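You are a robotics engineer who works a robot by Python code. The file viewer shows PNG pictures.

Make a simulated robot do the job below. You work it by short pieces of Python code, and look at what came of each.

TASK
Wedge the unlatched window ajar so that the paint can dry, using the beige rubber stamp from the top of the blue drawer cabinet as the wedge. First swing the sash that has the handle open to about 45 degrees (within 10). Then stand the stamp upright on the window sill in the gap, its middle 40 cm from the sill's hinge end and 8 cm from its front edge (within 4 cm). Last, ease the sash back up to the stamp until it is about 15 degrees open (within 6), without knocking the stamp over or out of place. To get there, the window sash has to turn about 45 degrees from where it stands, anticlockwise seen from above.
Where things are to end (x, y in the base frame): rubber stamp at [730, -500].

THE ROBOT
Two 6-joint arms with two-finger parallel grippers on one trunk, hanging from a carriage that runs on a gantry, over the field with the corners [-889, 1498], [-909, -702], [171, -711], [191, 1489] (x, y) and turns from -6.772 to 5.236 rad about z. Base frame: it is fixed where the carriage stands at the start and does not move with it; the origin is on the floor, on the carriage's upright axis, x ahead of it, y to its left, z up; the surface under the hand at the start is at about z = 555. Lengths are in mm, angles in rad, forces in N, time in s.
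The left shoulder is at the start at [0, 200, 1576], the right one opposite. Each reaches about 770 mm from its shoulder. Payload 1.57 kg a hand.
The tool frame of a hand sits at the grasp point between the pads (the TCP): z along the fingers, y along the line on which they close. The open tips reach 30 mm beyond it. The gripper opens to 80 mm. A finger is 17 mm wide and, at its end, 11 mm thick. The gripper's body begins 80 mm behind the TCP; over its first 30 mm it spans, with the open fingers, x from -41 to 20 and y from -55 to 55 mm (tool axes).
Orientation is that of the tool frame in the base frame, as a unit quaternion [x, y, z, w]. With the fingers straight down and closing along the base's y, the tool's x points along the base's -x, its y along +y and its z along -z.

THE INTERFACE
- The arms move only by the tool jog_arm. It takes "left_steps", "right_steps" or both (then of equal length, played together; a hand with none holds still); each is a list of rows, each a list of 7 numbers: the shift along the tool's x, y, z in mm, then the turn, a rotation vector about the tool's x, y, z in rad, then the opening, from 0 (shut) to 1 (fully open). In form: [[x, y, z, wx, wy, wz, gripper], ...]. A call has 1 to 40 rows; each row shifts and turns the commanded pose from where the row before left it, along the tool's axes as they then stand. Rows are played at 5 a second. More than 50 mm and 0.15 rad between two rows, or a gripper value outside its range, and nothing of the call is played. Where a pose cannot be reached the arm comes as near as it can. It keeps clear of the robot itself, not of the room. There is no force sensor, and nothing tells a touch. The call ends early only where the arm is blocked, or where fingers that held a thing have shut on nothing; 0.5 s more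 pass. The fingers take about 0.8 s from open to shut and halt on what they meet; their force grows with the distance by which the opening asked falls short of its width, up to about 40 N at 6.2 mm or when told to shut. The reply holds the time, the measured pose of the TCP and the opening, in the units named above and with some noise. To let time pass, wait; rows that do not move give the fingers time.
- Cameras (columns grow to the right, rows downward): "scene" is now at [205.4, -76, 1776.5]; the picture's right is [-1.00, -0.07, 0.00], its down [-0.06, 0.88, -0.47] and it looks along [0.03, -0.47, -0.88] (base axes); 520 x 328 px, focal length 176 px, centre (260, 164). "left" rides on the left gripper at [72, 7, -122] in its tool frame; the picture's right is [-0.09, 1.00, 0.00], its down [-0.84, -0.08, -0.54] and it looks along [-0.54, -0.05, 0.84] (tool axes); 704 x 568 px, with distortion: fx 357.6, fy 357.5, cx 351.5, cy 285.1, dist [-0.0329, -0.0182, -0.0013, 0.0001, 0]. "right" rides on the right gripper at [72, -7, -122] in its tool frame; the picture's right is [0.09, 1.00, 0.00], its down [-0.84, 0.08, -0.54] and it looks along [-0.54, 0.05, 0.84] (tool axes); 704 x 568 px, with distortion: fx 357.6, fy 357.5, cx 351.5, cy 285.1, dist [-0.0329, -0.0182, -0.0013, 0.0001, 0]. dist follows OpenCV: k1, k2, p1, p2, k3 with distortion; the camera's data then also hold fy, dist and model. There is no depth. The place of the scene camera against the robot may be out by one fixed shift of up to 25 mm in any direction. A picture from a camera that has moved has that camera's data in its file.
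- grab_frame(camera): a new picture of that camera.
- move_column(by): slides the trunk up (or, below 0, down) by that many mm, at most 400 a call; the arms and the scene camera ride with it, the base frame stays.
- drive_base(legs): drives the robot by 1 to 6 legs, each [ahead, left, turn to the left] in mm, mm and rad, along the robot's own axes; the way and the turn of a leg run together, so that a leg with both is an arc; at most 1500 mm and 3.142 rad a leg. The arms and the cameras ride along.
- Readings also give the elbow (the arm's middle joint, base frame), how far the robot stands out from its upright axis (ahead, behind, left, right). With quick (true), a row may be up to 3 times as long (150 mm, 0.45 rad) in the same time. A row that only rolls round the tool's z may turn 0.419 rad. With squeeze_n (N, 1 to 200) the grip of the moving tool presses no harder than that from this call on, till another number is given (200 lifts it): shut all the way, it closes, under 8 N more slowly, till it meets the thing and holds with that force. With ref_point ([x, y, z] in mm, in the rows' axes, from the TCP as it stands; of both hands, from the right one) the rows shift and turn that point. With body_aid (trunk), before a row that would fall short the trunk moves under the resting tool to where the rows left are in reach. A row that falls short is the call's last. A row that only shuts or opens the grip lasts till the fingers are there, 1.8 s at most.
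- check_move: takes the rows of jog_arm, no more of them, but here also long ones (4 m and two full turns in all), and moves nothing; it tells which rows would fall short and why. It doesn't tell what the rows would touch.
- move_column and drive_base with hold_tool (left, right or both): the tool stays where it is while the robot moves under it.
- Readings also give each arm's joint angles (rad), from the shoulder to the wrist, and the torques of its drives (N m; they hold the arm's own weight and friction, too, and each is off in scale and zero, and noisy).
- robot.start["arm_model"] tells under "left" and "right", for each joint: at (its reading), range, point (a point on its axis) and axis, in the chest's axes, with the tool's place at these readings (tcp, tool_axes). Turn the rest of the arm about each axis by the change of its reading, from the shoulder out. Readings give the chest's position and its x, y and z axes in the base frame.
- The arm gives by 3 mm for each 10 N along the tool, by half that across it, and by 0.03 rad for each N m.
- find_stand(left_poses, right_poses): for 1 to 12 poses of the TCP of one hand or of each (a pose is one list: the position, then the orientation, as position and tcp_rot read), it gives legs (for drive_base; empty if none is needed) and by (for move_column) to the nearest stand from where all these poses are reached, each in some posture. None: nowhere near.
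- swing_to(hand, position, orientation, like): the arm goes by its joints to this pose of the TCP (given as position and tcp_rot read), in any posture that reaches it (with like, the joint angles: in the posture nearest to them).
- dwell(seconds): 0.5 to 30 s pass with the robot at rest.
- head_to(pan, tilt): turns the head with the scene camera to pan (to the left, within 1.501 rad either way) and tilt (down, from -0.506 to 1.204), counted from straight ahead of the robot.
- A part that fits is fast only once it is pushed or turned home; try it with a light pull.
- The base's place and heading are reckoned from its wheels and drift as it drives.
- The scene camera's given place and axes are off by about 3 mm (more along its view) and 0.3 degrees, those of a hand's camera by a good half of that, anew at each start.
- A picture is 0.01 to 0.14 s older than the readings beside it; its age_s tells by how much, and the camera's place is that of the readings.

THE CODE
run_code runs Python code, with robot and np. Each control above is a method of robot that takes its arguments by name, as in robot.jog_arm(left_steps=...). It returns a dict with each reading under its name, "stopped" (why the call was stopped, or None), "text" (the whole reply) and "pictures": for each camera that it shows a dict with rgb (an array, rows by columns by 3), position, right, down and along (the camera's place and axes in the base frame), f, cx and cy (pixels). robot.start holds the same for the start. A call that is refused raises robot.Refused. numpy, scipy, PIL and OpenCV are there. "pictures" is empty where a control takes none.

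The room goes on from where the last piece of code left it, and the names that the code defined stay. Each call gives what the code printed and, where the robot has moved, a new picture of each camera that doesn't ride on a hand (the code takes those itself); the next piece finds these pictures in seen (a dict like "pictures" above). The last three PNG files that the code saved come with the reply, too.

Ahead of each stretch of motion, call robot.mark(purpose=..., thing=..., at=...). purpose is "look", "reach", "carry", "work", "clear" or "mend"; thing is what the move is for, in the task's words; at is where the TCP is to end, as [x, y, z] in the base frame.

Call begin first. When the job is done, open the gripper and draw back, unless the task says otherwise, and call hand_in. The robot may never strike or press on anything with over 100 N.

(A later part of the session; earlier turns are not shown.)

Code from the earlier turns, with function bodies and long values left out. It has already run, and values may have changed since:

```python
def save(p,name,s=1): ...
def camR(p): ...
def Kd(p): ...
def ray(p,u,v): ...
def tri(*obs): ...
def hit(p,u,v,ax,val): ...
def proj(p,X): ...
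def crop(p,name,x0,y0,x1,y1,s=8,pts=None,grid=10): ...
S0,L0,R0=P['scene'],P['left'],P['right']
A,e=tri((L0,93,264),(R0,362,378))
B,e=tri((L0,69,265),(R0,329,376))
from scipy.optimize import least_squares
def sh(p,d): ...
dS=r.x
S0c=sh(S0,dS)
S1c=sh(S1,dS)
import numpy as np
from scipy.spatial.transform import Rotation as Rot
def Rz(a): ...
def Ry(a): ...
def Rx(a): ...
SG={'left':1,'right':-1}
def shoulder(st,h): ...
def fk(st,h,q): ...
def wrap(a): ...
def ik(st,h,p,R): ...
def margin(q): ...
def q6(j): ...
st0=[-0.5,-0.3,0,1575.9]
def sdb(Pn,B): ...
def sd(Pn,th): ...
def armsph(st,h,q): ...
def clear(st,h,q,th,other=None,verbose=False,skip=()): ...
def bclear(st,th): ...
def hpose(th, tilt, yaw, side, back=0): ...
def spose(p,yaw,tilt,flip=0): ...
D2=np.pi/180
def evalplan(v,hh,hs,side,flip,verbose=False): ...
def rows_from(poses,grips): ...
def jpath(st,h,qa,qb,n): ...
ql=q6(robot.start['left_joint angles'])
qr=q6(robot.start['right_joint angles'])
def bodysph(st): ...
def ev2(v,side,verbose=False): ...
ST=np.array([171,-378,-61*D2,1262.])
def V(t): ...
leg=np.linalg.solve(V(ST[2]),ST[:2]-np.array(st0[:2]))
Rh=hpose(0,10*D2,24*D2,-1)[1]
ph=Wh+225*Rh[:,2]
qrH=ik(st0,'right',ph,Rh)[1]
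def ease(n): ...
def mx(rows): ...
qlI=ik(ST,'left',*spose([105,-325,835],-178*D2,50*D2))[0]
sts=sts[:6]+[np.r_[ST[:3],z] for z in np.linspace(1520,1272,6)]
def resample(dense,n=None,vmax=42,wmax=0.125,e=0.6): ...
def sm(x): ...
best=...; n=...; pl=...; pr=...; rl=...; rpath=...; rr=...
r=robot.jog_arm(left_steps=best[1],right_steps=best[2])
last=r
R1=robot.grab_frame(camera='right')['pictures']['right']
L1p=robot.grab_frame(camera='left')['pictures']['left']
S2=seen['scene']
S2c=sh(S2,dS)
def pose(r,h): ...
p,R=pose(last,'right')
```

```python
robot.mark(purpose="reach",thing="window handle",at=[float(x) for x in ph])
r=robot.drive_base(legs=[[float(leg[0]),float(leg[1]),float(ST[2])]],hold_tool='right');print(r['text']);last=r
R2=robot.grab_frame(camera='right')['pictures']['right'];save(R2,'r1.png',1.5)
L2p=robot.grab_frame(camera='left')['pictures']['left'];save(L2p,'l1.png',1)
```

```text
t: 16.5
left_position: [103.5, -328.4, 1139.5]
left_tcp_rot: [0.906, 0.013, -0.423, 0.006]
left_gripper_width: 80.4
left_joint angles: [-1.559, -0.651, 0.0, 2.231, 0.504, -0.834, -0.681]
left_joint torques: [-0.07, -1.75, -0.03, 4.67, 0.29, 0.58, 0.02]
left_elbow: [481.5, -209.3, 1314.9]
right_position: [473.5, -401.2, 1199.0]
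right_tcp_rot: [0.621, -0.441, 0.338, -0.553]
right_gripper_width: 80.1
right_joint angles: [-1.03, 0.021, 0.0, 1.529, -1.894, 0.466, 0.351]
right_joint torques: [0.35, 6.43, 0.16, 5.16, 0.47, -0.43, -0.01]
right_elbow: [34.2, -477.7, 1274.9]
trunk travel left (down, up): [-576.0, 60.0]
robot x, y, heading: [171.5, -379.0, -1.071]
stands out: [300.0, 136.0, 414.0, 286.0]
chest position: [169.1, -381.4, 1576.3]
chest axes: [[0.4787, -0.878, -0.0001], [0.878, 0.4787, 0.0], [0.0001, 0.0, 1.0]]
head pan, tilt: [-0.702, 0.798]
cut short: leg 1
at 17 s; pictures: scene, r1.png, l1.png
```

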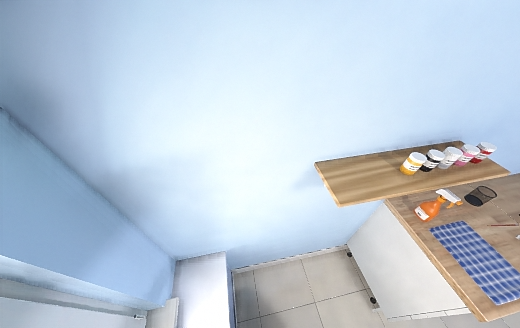

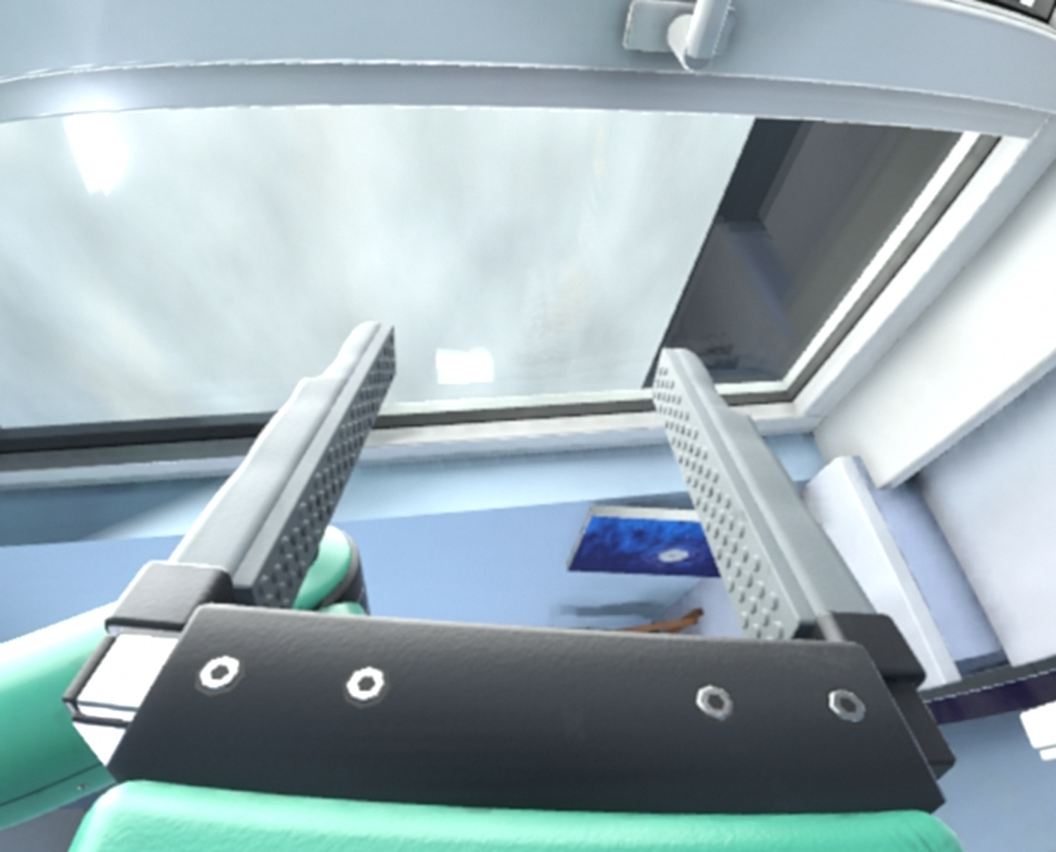

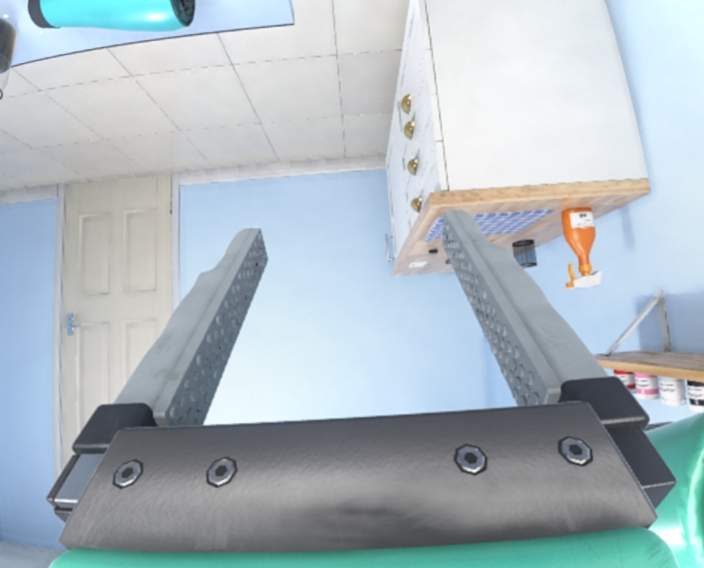

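```python
def stand(r): return np.array([r['chest position'][0],r['chest position'][1],r['robot x, y, heading'][2],r['chest position'][2]])
def Q(r,h): return q6(r[h+'_joint angles'])
st=stand(last)
for h in SG: print(fk(st,h,Q(last,h))[3],last[h+'_position'])
for z in np.linspace(1576,1272,8):
    s=np.r_[st[:3],z];q=ik(s,'right',*pose(last,'right'))[1]
    print(z,q,round(margin(q),2),clear(s,'left',Q(last,'left'),0,armsph(s,'right',q),True))
print('drift',proj(R2,hit(R1,419,24,0,769)),hit(R1,419,24,0,769))
crop(R2,'a.png',400,0,520,60,10,pts=proj(R2,[hit(R1,419,24,0,769),hit(R1,486,29,0,769)]))
robot.mark(purpose="look",thing="window handle",at=last['right_position'])
r=robot.head_to(pan=1.45,tilt=1.2)
S3=robot.grab_frame(camera='scene')['pictures']['scene'];save(S3,'s3.png',3)
```

```text
[ 103.567 -328.601 1139.236] [103.5, -328.4, 1139.5]
[ 471.846 -400.721 1199.516] [473.5, -401.2, 1199.0]
1576.0 [-1.029  0.027  1.52  -1.885  0.465  0.342] 0.84 (261, 5, 'mullion', 185, 58)
1532.5714285714287 [-1.029  0.016  1.716 -2.186  0.549  0.684] 0.68 (261, 5, 'mullion', 185, 47)
1489.142857142857 [-1.029  0.032  1.882 -2.383  0.669  0.924] 0.48 (238, 13, 'socket', 185, 48)
1445.7142857142858 [-1.029  0.073  2.023 -2.512  0.81   1.097] 0.35 (198, 13, 'socket', 185, 63)
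1402.2857142857142 [-1.029  0.141  2.14  -2.596  0.964  1.23 ] 0.27 (160, 13, 'socket', 185, 83)
1358.857142857143 [-1.029  0.235  2.234 -2.65   1.127  1.337] 0.21 (125, 13, 'socket', 185, 74)
1315.4285714285716 [-1.029  0.354  2.302 -2.682  1.293  1.428] 0.18 (96, 13, 'socket', 185, 51)
1272.0 [-1.029  0.493  2.342 -2.698  1.455  1.508] 0.16 (76, 13, 'socket', 185, 38)
drift [[414.446  33.314]] [ 769.    -377.81  1092.685]
at 19 s; pictures: scene, a.png, s3.png
```

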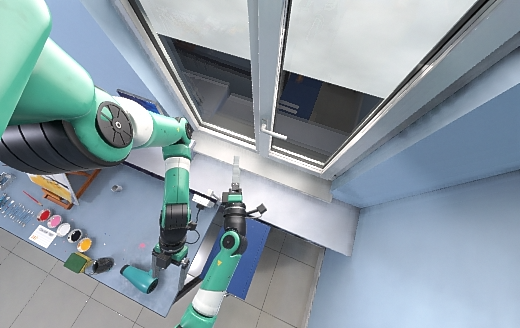

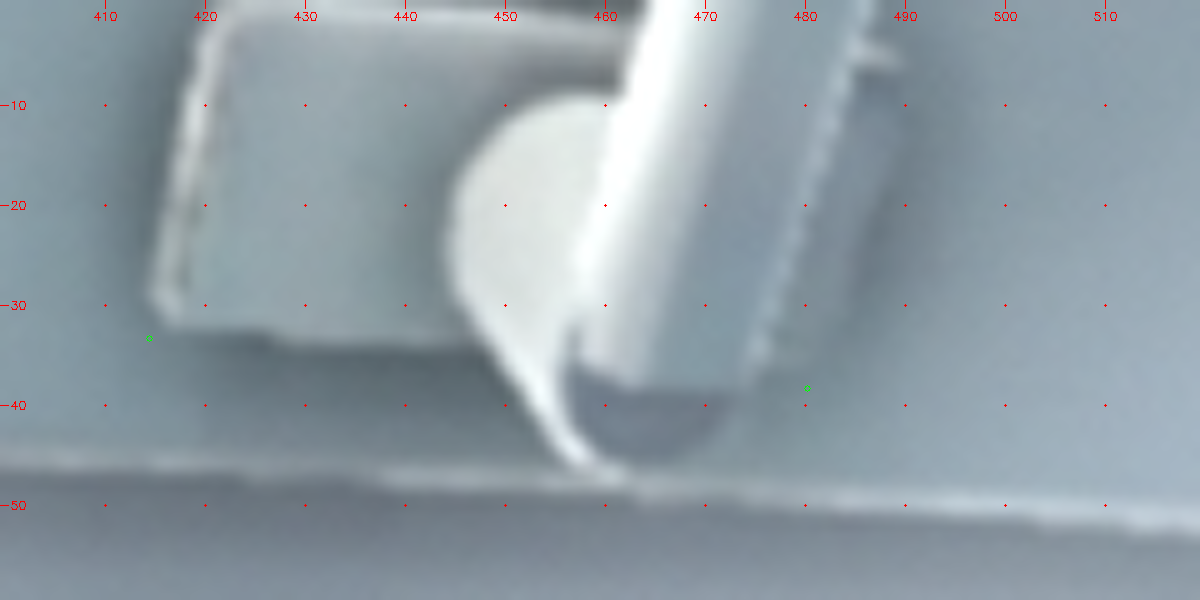

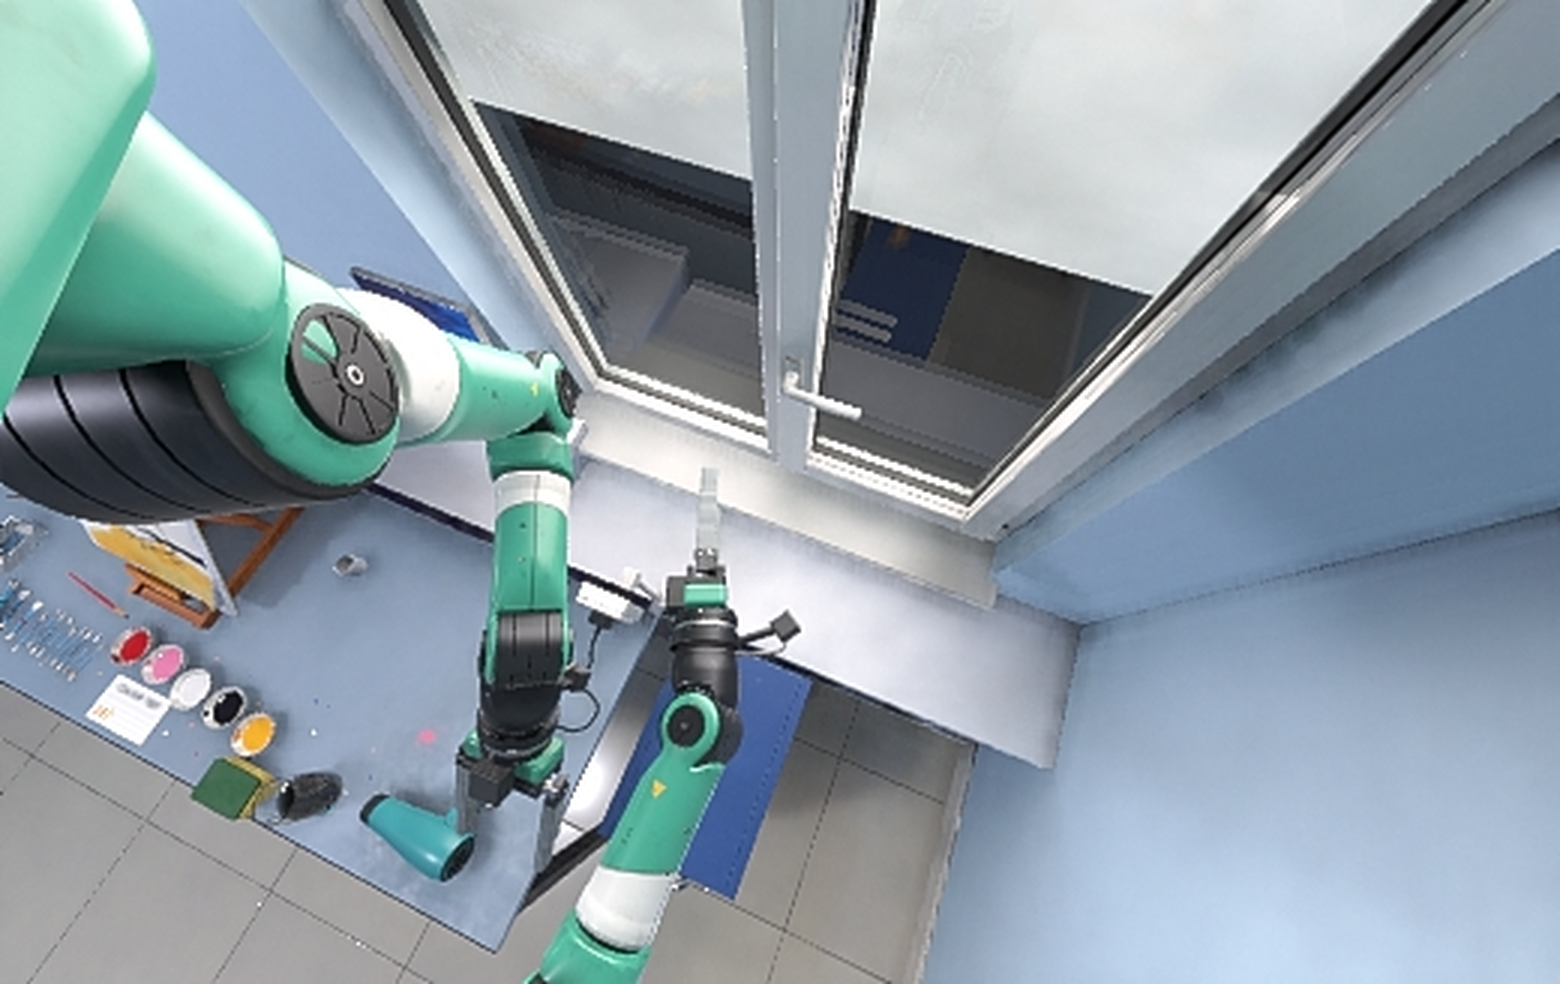

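```python
robot.mark(purpose="reach",thing="window handle",at=last['right_position'])
r=robot.move_column(by=-304,hold_tool='right');print(r['text']);last=r
def G(c): return robot.grab_frame(camera=c)['pictures'][c]
S4=G('scene');save(S4,'s3.png',3)
R3=G('right');L3p=G('left');save(L3p,'l1.png',1.5)
```

```text
t: 24.0
left_position: [103.9, -328.0, 835.8]
left_tcp_rot: [0.906, 0.013, -0.423, 0.006]
left_gripper_width: 80.4
left_joint angles: [-1.559, -0.649, 0.0, 2.234, 0.503, -0.836, -0.677]
left_joint torques: [0.09, -1.48, 0.0, 4.76, 0.35, 0.57, -0.03]
left_elbow: [477.3, -208.4, 1009.9]
right_position: [471.9, -401.6, 1199.9]
right_tcp_rot: [0.621, -0.441, 0.338, -0.553]
right_gripper_width: 80.1
right_joint angles: [-1.03, 0.494, 0.0, 2.349, -2.698, 1.464, 1.513]
right_joint torques: [0.56, 9.67, -0.04, 3.21, 0.23, -0.96, 0.0]
right_elbow: [168.2, -482.7, 1021.9]
trunk travel left (down, up): [-272.0, 364.0]
robot x, y, heading: [171.4, -379.0, -1.071]
stands out: [247.0, 136.0, 413.0, 286.0]
chest position: [168.6, -381.2, 1271.9]
chest axes: [[0.4786, -0.878, 0.0], [0.878, 0.4786, 0.0], [0.0, 0.0, 1.0]]
head pan, tilt: [1.449, 1.201]
at 24 s; pictures: scene, s3.png, l1.png
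```

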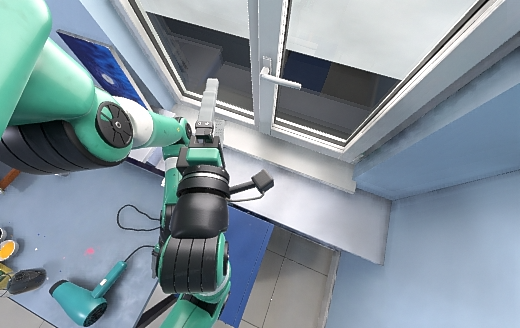

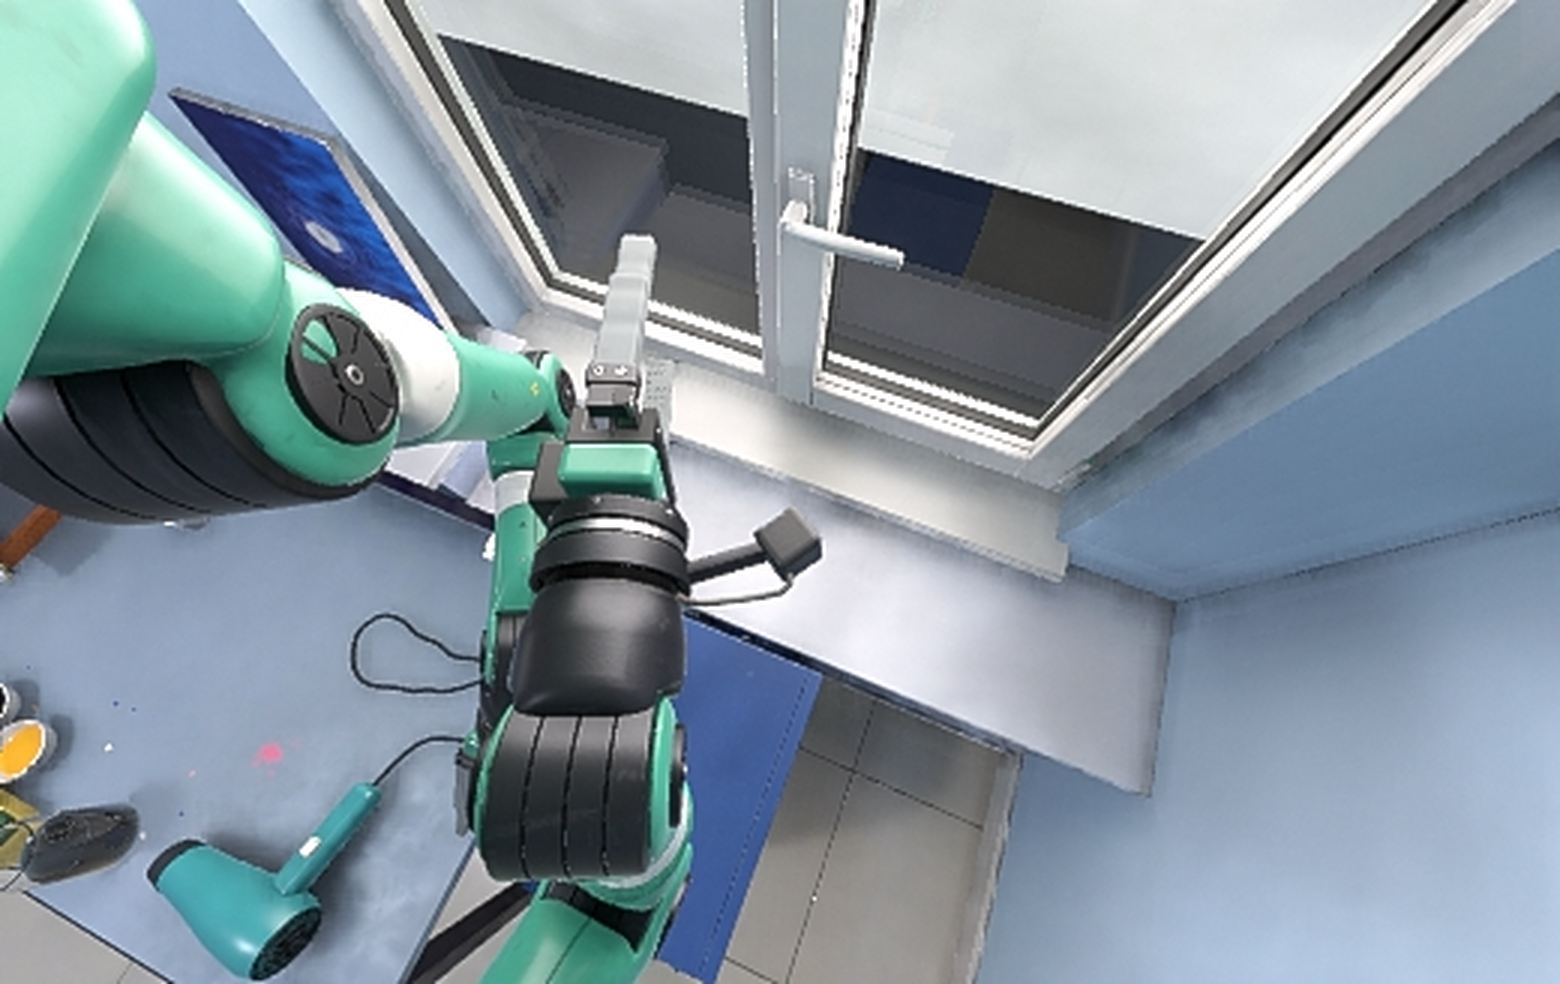

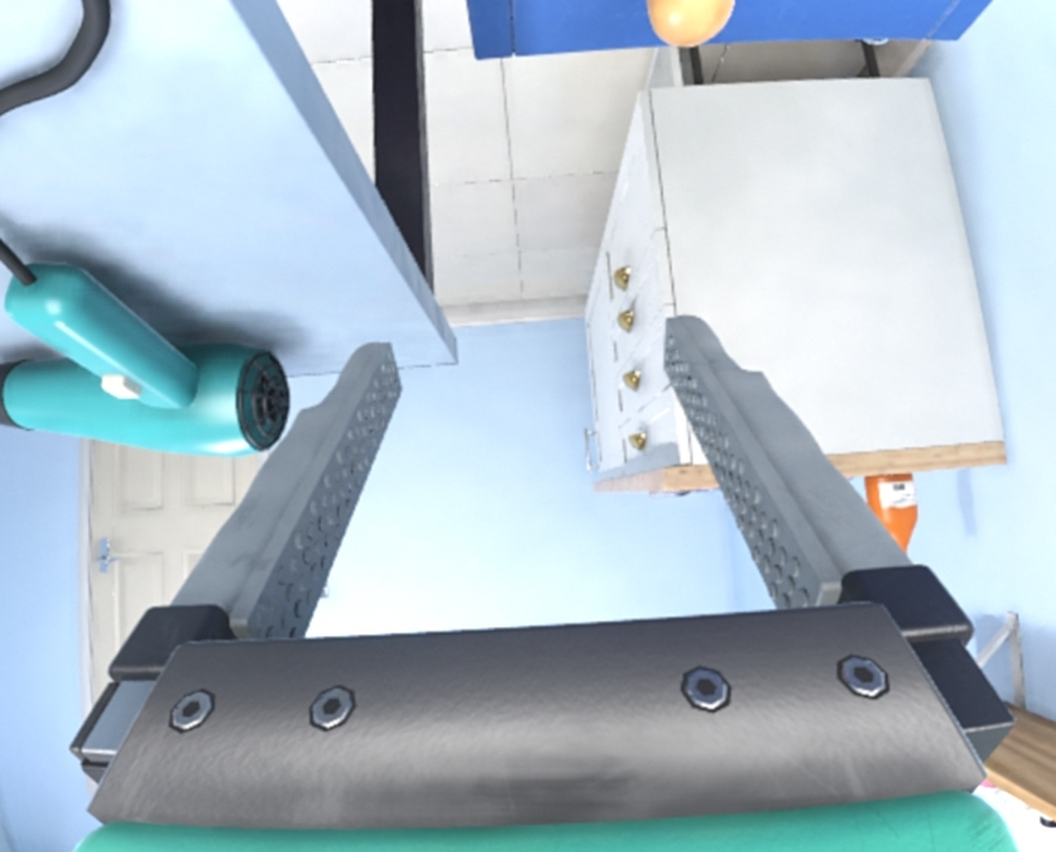

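```python
st=stand(last);dS2=Rz(st[2])@dS;print(dS2)
S4a=dict(S4);S4a['rgb']=np.mean([G('scene')['rgb'].astype(float) for _ in range(3)],0)
S4c=sh(S4a,dS2);S3c=sh(S3,dS2)
p,R=pose(last,'right')
crop(S4c,'a.png',190,45,320,145,9,pts=proj(S4c,[p+R@[8.5,-40,30],p+R@[-8.5,-40,30],[729,-392,1058],[729,-510,1058],[769,-377.8,1092.7],A]))
crop(S4c,'b.png',325,135,385,200,15,pts=proj(S4c,[[768,-843,695],[768,-843,775],[652,-904,617],[713,-884,617]]),grid=5)
crop(R0,'c.png',40,335,130,425,11,pts=proj(R0,[[768,-843,695],[768,-843,775]]))
```

```text
[-17.481   0.702  -0.163]
at 24 s; pictures: a.png, b.png, c.png
```

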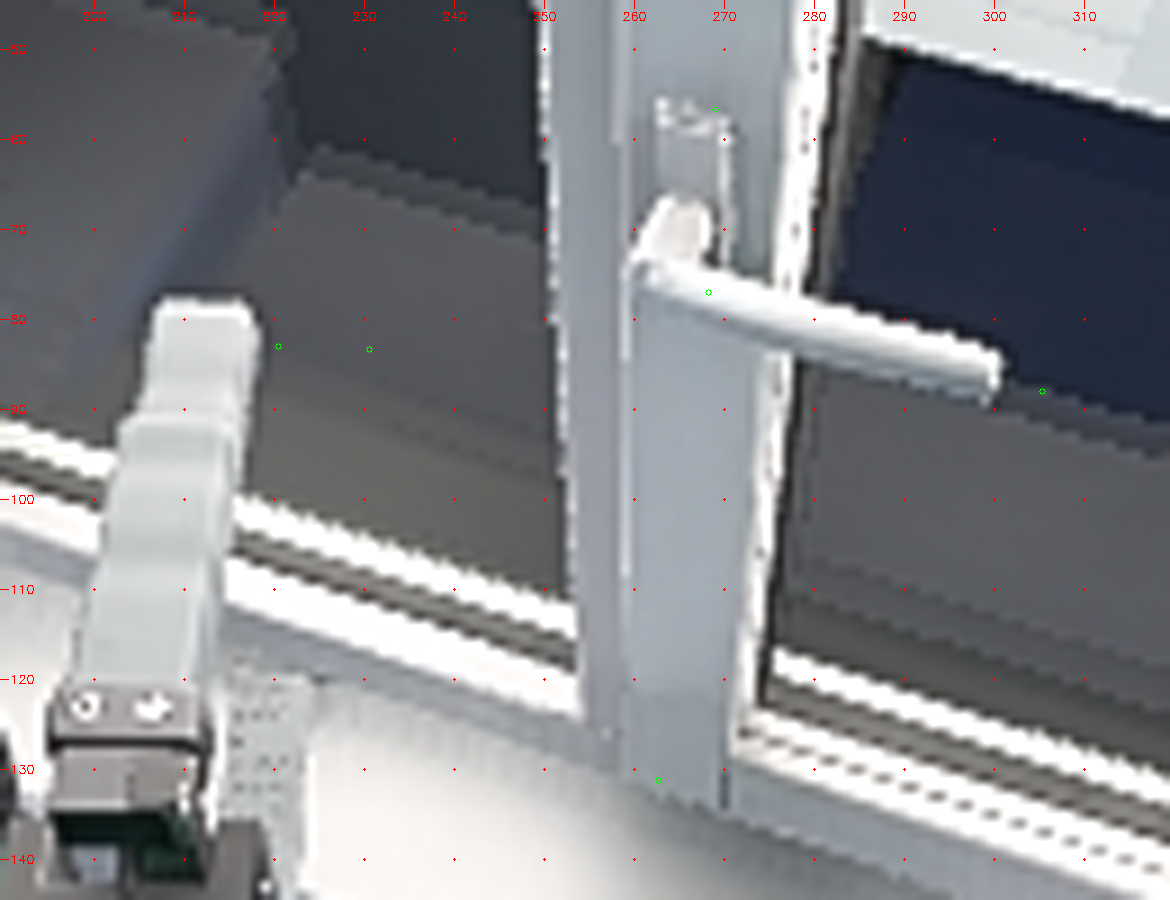

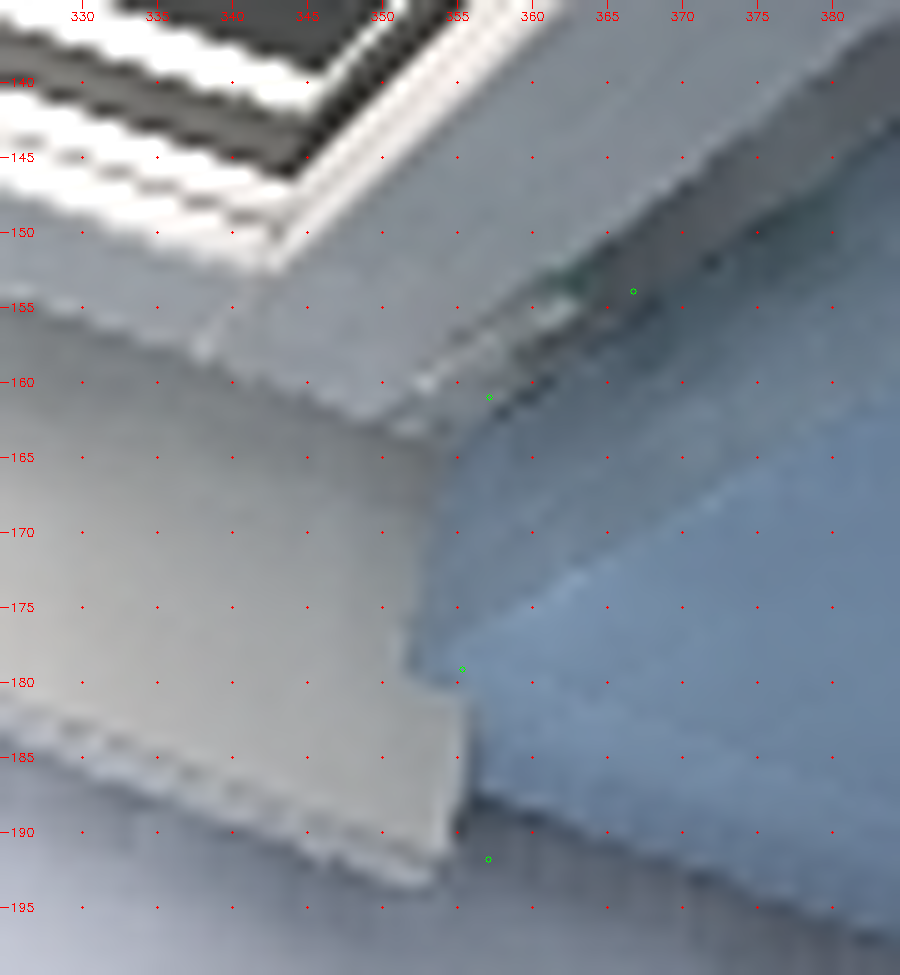

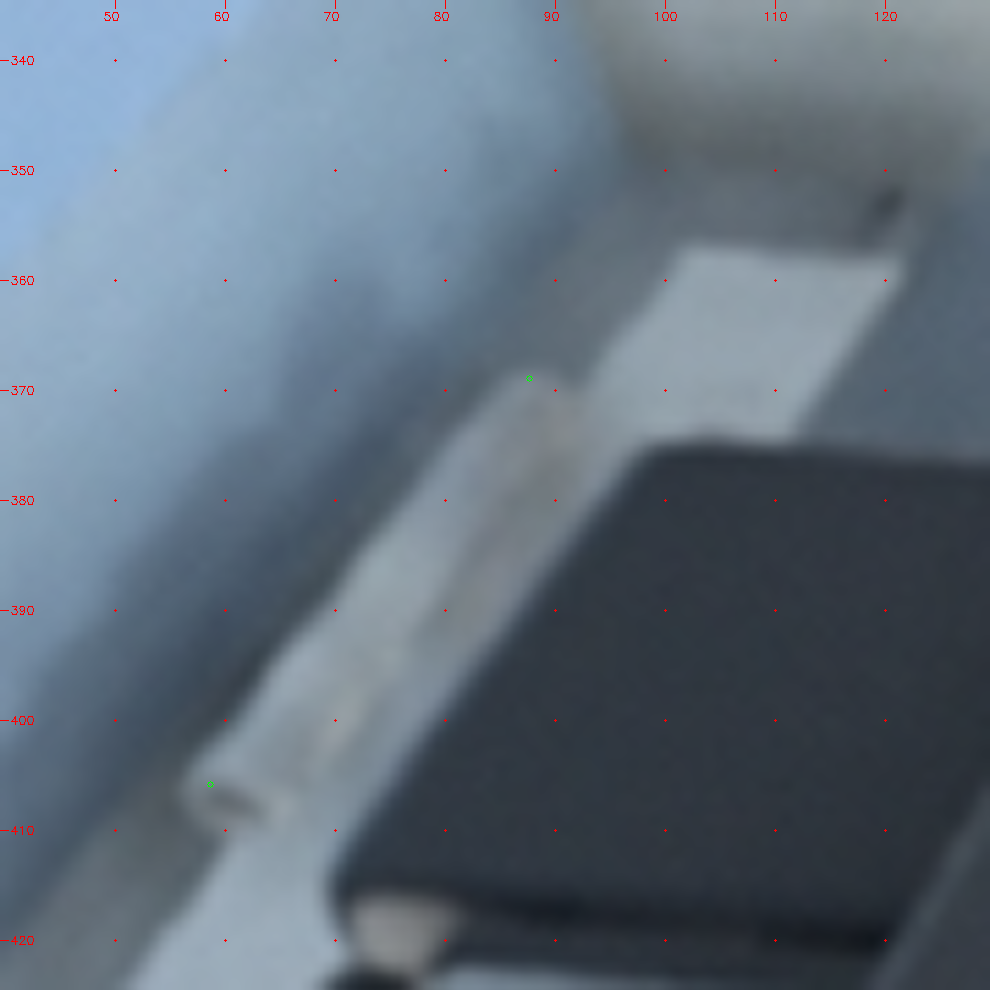

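```python
X=np.array([p+R@[0,-48,30],p+R@[8.5,40,30],[769,-377.8,1092.7],A,B,[729,-392,1058]]);U=np.array([[212.5,78.5],[224,121],[262.5,57.5],[259,130.5],[269.8,134.3],[262.3,76]])
r=least_squares(lambda d:np.r_[(proj(sh(S4,d),X)-U).ravel(),d/50],np.zeros(3));print(r.x,r.fun)
dS2=r.x;S4c=sh(S4a,dS2);S3c=sh(S3,dS2)
print('hinge top',tri((S4c,362,154.7),(R0,60,407.3),(S0c,188,133.3)))
print('hinge bot',tri((S4c,352.8,160.5),(R0,88.5,370.5)))
print('sash corner',tri((S4c,349,162.3),(R0,101.5,356.7)))
print('stile seam',tri((S4c,338,158),(R0,121.5,358.3)))
print('sill corner',tri((S4c,354.2,192),(R0,60,286),(S0c,210.5,139.5)))
print('sill wall',tri((S4c,351.7,179.3),(R0,83,315)))
print('lever tip',tri((S4c,300.3,86.2),(S0c,154.3,150),(S1c,265.3,174.2),(S3c,286.7,137.3)))
print('lever root',tri((S4c,262.3,76),(S0c,145.3,172.5),(R2,466,37)))
print('knob',tri((L3p,460,2),(S0c,284.8,203.3),(S1c,340.3,319.3)))
print('cab corners',tri((L3p,317,39),(S0c,297.5,221)),tri((L3p,638,27),(S0c,297,180.5),(S3c,245,299)))
```

```text
[ -3.81  -14.02   -6.104] [-0.116  0.742 -0.175 -2.074  0.24  -0.971  0.158  1.349  0.527  1.144 -0.157  1.24  -0.076 -0.28  -0.122]
hinge top (array([ 761.24 , -833.147,  781.87 ]), [1.1, 0.5, 1.5])
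hinge bot (array([ 767.253, -835.385,  701.032]), [2.7, 2.7])
sash corner (array([ 773.056, -835.379,  662.165]), [3.8, 3.8])
stile seam (array([ 758.923, -779.293,  681.289]), [10.9, 10.9])
sill corner (array([ 656.163, -905.917,  614.623]), [2.5, 2.2, 1.0])
sill wall (array([ 714.798, -880.638,  617.206]), [1.7, 1.7])
lever tip (array([ 734.706, -511.247, 1064.508]), [3.0, 0.3, 1.6, 2.5])
lever root (array([ 734.29 , -391.407, 1057.967]), [0.9, 3.3, 2.7])
knob (array([  59.265, -406.328,  672.643]), [4.4, 2.4, 2.8])
cab corners (array([ -27.134, -312.916,  612.342]), [3.4, 3.4]) (array([ -28.302, -596.097,  611.141]), [0.9, 5.0, 5.7])
at 24 s; pictures: none, as the robot has not moved
```

```python
H=np.array([766.,-839.,0]);HG=np.array([-38.5,386,1058.])
from scipy.spatial.transform import Slerp
from math import comb
def bez(pts,Ra,Rb,n=120,rf=lambda s:s):
    pts=np.array(pts,float);k=len(pts)-1;sl=Slerp([0,1],Rot.from_matrix([Ra,Rb]))
    return [(sum(comb(k,i)*s**i*(1-s)**(k-i)*pts[i] for i in range(k+1)),sl(float(np.clip(rf(s),0,1))).as_matrix()) for s in np.linspace(0,1,n)]
def sim(h,poses,ths,oth=None,every=1,skip=()):
    q=Q(last,h);st=stand(last);o='left' if h=='right' else 'right'
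    if oth is None: oth=armsph(st,o,Q(last,o))
    if np.isscalar(ths): ths=[ths]*len(poses)
    for i,(ps,t) in enumerate(zip(poses,ths)):
        q=min(ik(st,h,*ps),key=lambda a:np.abs(a-q).sum())
        if i%every==0 or i==len(poses)-1: print(i,ps[0].round(),q.round(2),round(margin(q),2),clear(st,h,q,t,oth,True,skip))
    return q
HT,HY=15*D2,14*D2
p0,R0_=pose(last,'right');pg,Rg=hpose(0,HT,HY,-1,55)
path=resample(bez([p0,hpose(0,HT,HY,-1,140)[0],pg],R0_,Rg,rf=lambda s:s**1.5))
sim('right',path,0)
ths=np.linspace(0,44,12)*D2
arc=[hpose(t,HT,HY,-1,6) for t in ths]
sim('right',path[-1:]+arc,np.r_[0,ths])
rr=rows_from(path+arc,[1]*40);print(mx(rr),robot.check_move(right_steps=rr)['text'],bclear(st,44*D2))
```

```text
0 [ 472. -402. 1200.] [-1.03  0.49  2.35 -2.7   1.46  1.51] 0.17 (278, 5, 'socket', 126, 38)
1 [ 479. -406. 1194.] [-1.01  0.49  2.31 -2.68  1.43  1.49] 0.18 (279, 5, 'socket', 134, 45)
2 [ 493. -415. 1183.] [-0.99  0.48  2.24 -2.65  1.36  1.44] 0.21 (283, 5, 'socket', 150, 59)
3 [ 514. -427. 1166.] [-0.96  0.48  2.13 -2.62  1.27  1.38] 0.24 (286, 5, 'socket', 173, 79)
4 [ 540. -440. 1147.] [-0.94  0.49  1.99 -2.59  1.17  1.31] 0.28 (258, 10, 'handle', 172, 91)
5 [ 566. -452. 1128.] [-0.92  0.52  1.83 -2.56  1.08  1.24] 0.3 (228, 10, 'handle', 170, 97)
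6 [ 595. -462. 1110.] [-0.92  0.57  1.66 -2.55  0.98  1.18] 0.31 (198, 10, 'handle', 167, 102)
7 [ 624. -468. 1094.] [-0.93  0.64  1.48 -2.55  0.87  1.13] 0.31 (167, 11, 'handle', 162, 107)
8 [ 651. -469. 1081.] [-0.95  0.71  1.29 -2.56  0.77  1.1 ] 0.3 (138, 11, 'handle', 156, 107)
9 [ 670. -467. 1075.] [-0.97  0.77  1.15 -2.59  0.7   1.1 ] 0.28 (118, 11, 'handle', 151, 107)
10 [ 679. -466. 1072.] [-0.98  0.81  1.08 -2.6   0.66  1.11] 0.26 (109, 11, 'handle', 148, 108)
0 [ 679. -466. 1072.] [-0.98  0.81  1.08 -2.6   0.66  1.11] 0.26 (109, 11, 'handle', 148, 108)
1 [ 725. -454. 1060.] [-1.01  1.17  0.23 -1.94  0.31  0.37] -0.07 (62, 11, 'handle', 112, 98)
2 [ 699. -458. 1060.] [-0.97  0.93  0.77 -2.33  0.56  0.8 ] 0.47 (62, 11, 'handle', 137, 126)
3 [ 672. -463. 1060.] [-0.93  0.83  0.99 -2.32  0.72  0.81] 0.55 (62, 11, 'handle', 147, 121)
4 [ 646. -471. 1060.] [-0.88  0.75  1.13 -2.26  0.86  0.78] 0.6 (62, 11, 'handle', 153, 125)
5 [ 621. -480. 1060.] [-0.82  0.7   1.24 -2.19  0.98  0.74] 0.67 (62, 11, 'handle', 158, 133)
6 [ 596. -491. 1060.] [-0.76  0.67  1.3  -2.12  1.1   0.69] 0.74 (62, 11, 'handle', 161, 143)
7 [ 572. -504. 1060.] [-0.69  0.65  1.34 -2.05  1.22  0.64] 0.79 (62, 11, 'handle', 163, 151)
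8 [ 549. -518. 1060.] [-0.63  0.64  1.35 -1.98  1.33  0.59] 0.67 (62, 11, 'handle', 164, 162)
9 [ 528. -534. 1060.] [-0.56  0.65  1.34 -1.91  1.45  0.54] 0.56 (62, 11, 'handle', 163, 173)
10 [ 507. -551. 1060.] [-0.5   0.67  1.3  -1.85  1.56  0.48] 0.45 (62, 11, 'handle', 162, 188)
11 [ 487. -570. 1060.] [-0.44  0.71  1.22 -1.81  1.67  0.42] 0.34 (62, 11, 'handle', 160, 206)
12 [ 469. -590. 1060.] [-0.38  0.76  1.12 -1.78  1.77  0.34] 0.24 (62, 11, 'handle', 156, 226)
(np.float64(49.0), np.float64(0.07)) every row is in reach 67.76394237397082
at 24 s; pictures: scene
```

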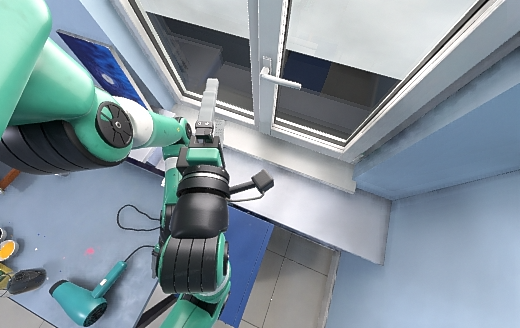

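```python
for ht,hy,b in [(15,11,10),(15,9,10),(12,9,10),(12,8,11),(18,11,10),(10,7,11)]:
    print(ht,hy,b,*[ik(st,'right',*hpose(t*D2,ht*D2,hy*D2,-1,bb))[1].round(2) for t,bb in [(0,55),(0,b),(44,b)]])
```

```text
15 11 10 [-1.01  0.79  1.11 -2.74  0.64  1.23] [-1.03  1.05  0.52 -2.44  0.34  0.89] [-0.37  0.72  1.22 -1.78  1.74  0.38]
15 9 10 [-1.03  0.79  1.13 -2.83  0.63  1.31] [-1.05  1.03  0.56 -2.6   0.33  1.05] [-0.37  0.69  1.28 -1.79  1.72  0.41]
12 9 10 [-1.03  0.76  1.12 -2.78  0.55  1.26] [-1.05  1.02  0.54 -2.44  0.26  0.88] [-0.36  0.68  1.25 -1.75  1.7   0.37]
12 8 11 [-1.04  0.76  1.13 -2.84  0.55  1.3 ] [-1.06  1.    0.58 -2.56  0.26  1.01] [-0.36  0.66  1.28 -1.75  1.68  0.38]
18 11 10 [-1.01  0.82  1.11 -2.78  0.72  1.27] [-1.03  1.07  0.52 -2.56  0.4   1.01] [-0.38  0.73  1.24 -1.83  1.76  0.42]
10 7 11 [-1.05  0.74  1.12 -2.86  0.48  1.32] [-1.07  0.99  0.57 -2.52  0.2   0.96] [-0.36  0.64  1.29 -1.72  1.66  0.37]
at 24 s; pictures: none, as the robot has not moved
```

```python
HT,HY,HB=15*D2,11*D2,10
p0,R0_=pose(last,'right');pg,Rg=hpose(0,HT,HY,-1,50)
path=resample(bez([p0,hpose(0,HT,HY,-1,140)[0],pg],R0_,Rg,rf=lambda s:s**1.7))
rr=rows_from([(p0,R0_)]+path[1:],[1]*40);print(mx(rr),robot.check_move(right_steps=rr)['text'])
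robot.mark(purpose="reach",thing="window handle",at=[float(x) for x in hpose(0,HT,HY,-1,HB)[0]])
r=robot.jog_arm(right_steps=rr);print(r['text']);last=r;cmdR=path[-1];print(cmdR[0],Rot.from_matrix(cmdR[1]).as_quat())
R4=G('right');S5=sh(G('scene'),dS2)
pts=[[731,-392,1058],[731,-453,1058],[731,-480,1058],[769,-377.8,1092.7]]
crop(R4,'a.png',0,0,704,568,2,pts=proj(R4,pts),grid=40)
crop(S5,'b.png',230,40,350,140,8,pts=proj(S5,pts))
```

```text
(np.float64(35.1), np.float64(0.047)) every row is in reach
t: 26.9
left_position: [103.9, -328.0, 835.3]
left_tcp_rot: [0.906, 0.013, -0.423, 0.006]
left_gripper_width: 80.4
left_joint angles: [-1.559, -0.649, 0.0, 2.232, 0.503, -0.834, -0.679]
left_joint torques: [0.08, -1.78, 0.06, 4.49, 0.35, 0.6, -0.02]
left_elbow: [477.3, -208.4, 1009.9]
right_position: [684.3, -459.8, 1070.4]
right_tcp_rot: [0.597, -0.521, 0.377, -0.48]
right_gripper_width: 80.1
right_joint angles: [-1.019, 0.815, 0.0, 1.066, -2.735, 0.616, 1.222]
right_joint torques: [0.92, 13.46, 0.16, 4.75, 0.37, -1.01, -0.03]
right_elbow: [237.4, -488.3, 1089.9]
right joints allow a turn about the tool's z of: [1.745, -4.189]
trunk travel left (down, up): [-272.0, 364.0]
robot x, y, heading: [171.4, -379.0, -1.071]
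stands out: [368.0, 136.0, 456.0, 289.0]
chest position: [168.6, -381.2, 1271.9]
chest axes: [[0.4786, -0.878, 0.0], [0.878, 0.4786, 0.0], [0.0, 0.0, 1.0]]
head pan, tilt: [1.449, 1.201]
[ 683.483 -461.783 1070.703] [ 0.597 -0.52   0.377 -0.481]
at 27 s; pictures: scene, a.png, b.png
```

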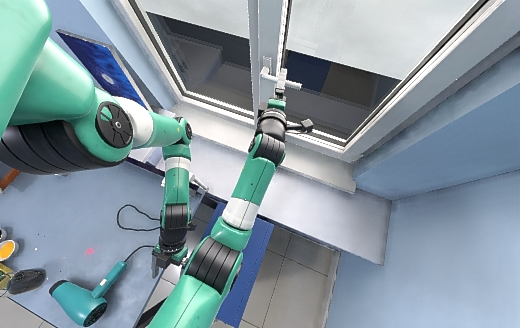

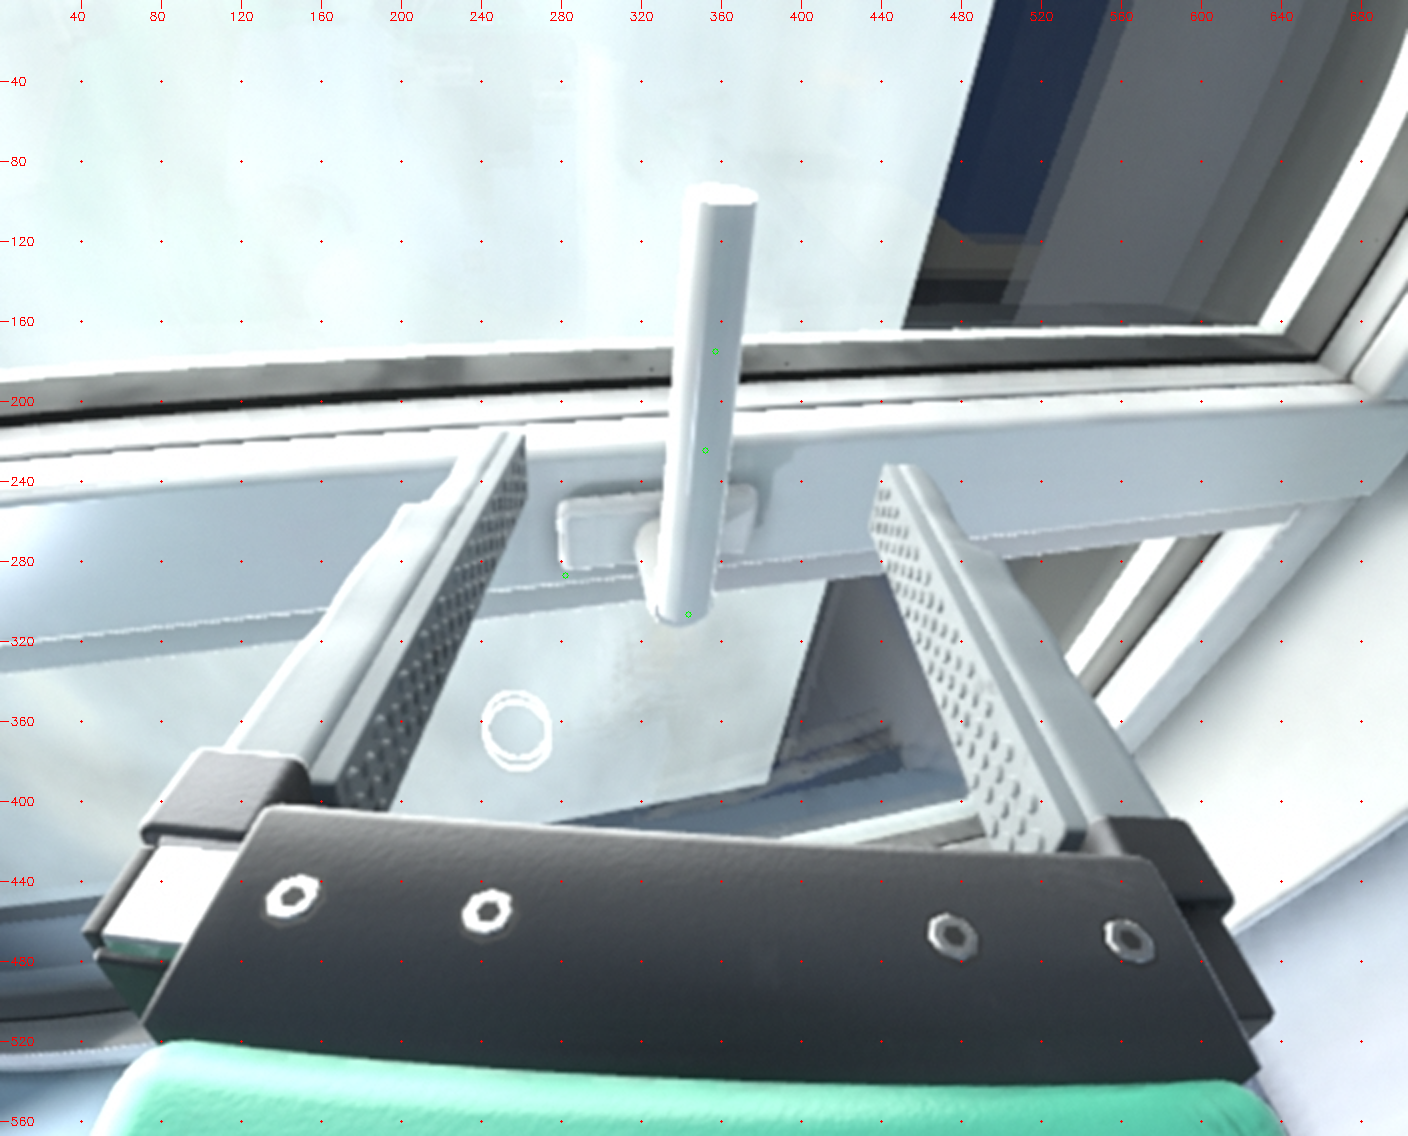

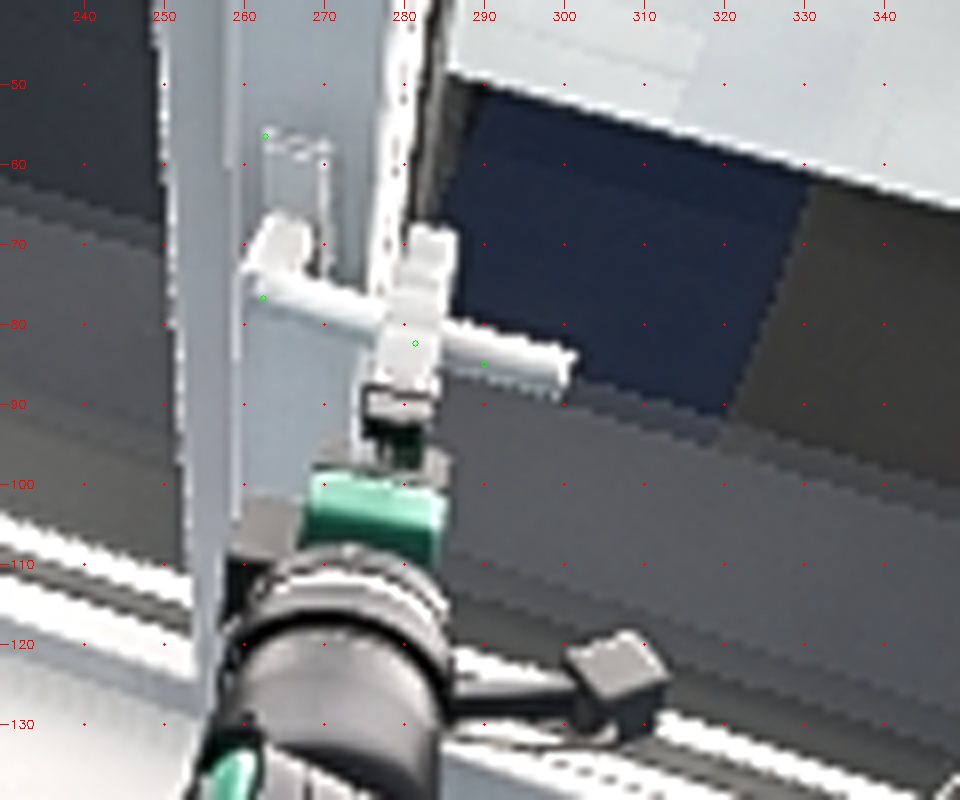

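```python
print(tri((R4,361,97),(S4c,300.3,86.2),(S0c,154.3,150)),tri((R4,341,306),(R2,466,37),(S4c,262.3,76)))
p,R=pose(last,'right');X=hit(R4,347.3,225,0,732.5);d=R.T@(X-p);print(X,d)
dy=float(d[1]);dz=40.
rr=[[0,dy*.4,dz*.3,0,0,0,.85],[0,dy*.4,dz*.35,0,0,0,.7],[0,dy*.2,dz*.23,0,0,0,.6],[0,0,dz*.12,0,0,0,.5],[0,0,0,0,0,0,0]]
print(robot.check_move(right_steps=rr)['text'])
assert abs(dy)<5
r=robot.jog_arm(right_steps=rr,squeeze_n=30);print(r['text']);last=r
R5=G('right');save(R5,'a.png',1.5)
```

```text
(array([ 736.881, -511.48 , 1059.421]), [1.3, 2.1, 2.3]) (array([ 732.625, -390.784, 1058.13 ]), [1.2, 1.8, 0.7])
[ 732.5   -451.927 1060.2  ] [ 1.113 -2.659 49.809]
every row is in reach
t: 30.3
left_position: [103.4, -328.2, 835.1]
left_tcp_rot: [0.906, 0.013, -0.423, 0.006]
left_gripper_width: 80.4
left_joint angles: [-1.559, -0.649, 0.0, 2.232, 0.503, -0.836, -0.679]
left_joint torques: [0.09, -1.53, -0.08, 4.66, 0.36, 0.57, -0.01]
left_elbow: [477.3, -208.4, 1009.9]
right_position: [721.5, -453.3, 1061.1]
right_tcp_rot: [0.598, -0.52, 0.376, -0.481]
right_gripper_width: 16.7
right_joint angles: [-1.035, 1.044, 0.0, 0.548, -2.473, 0.36, 0.927]
right_joint torques: [-0.48, 20.28, 0.02, 7.59, 0.63, -1.69, 0.05]
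right_elbow: [271.8, -487.8, 1146.4]
right joints allow a turn about the tool's z of: [2.094, -3.84]
trunk travel left (down, up): [-272.0, 364.0]
robot x, y, heading: [171.4, -379.0, -1.071]
stands out: [380.0, 136.0, 484.0, 287.0]
chest position: [168.2, -381.3, 1271.8]
chest axes: [[0.4786, -0.878, -0.0001], [0.878, 0.4786, -0.0004], [0.0004, 0.0001, 1.0]]
head pan, tilt: [1.449, 1.201]
at 30 s; pictures: scene, a.png
```

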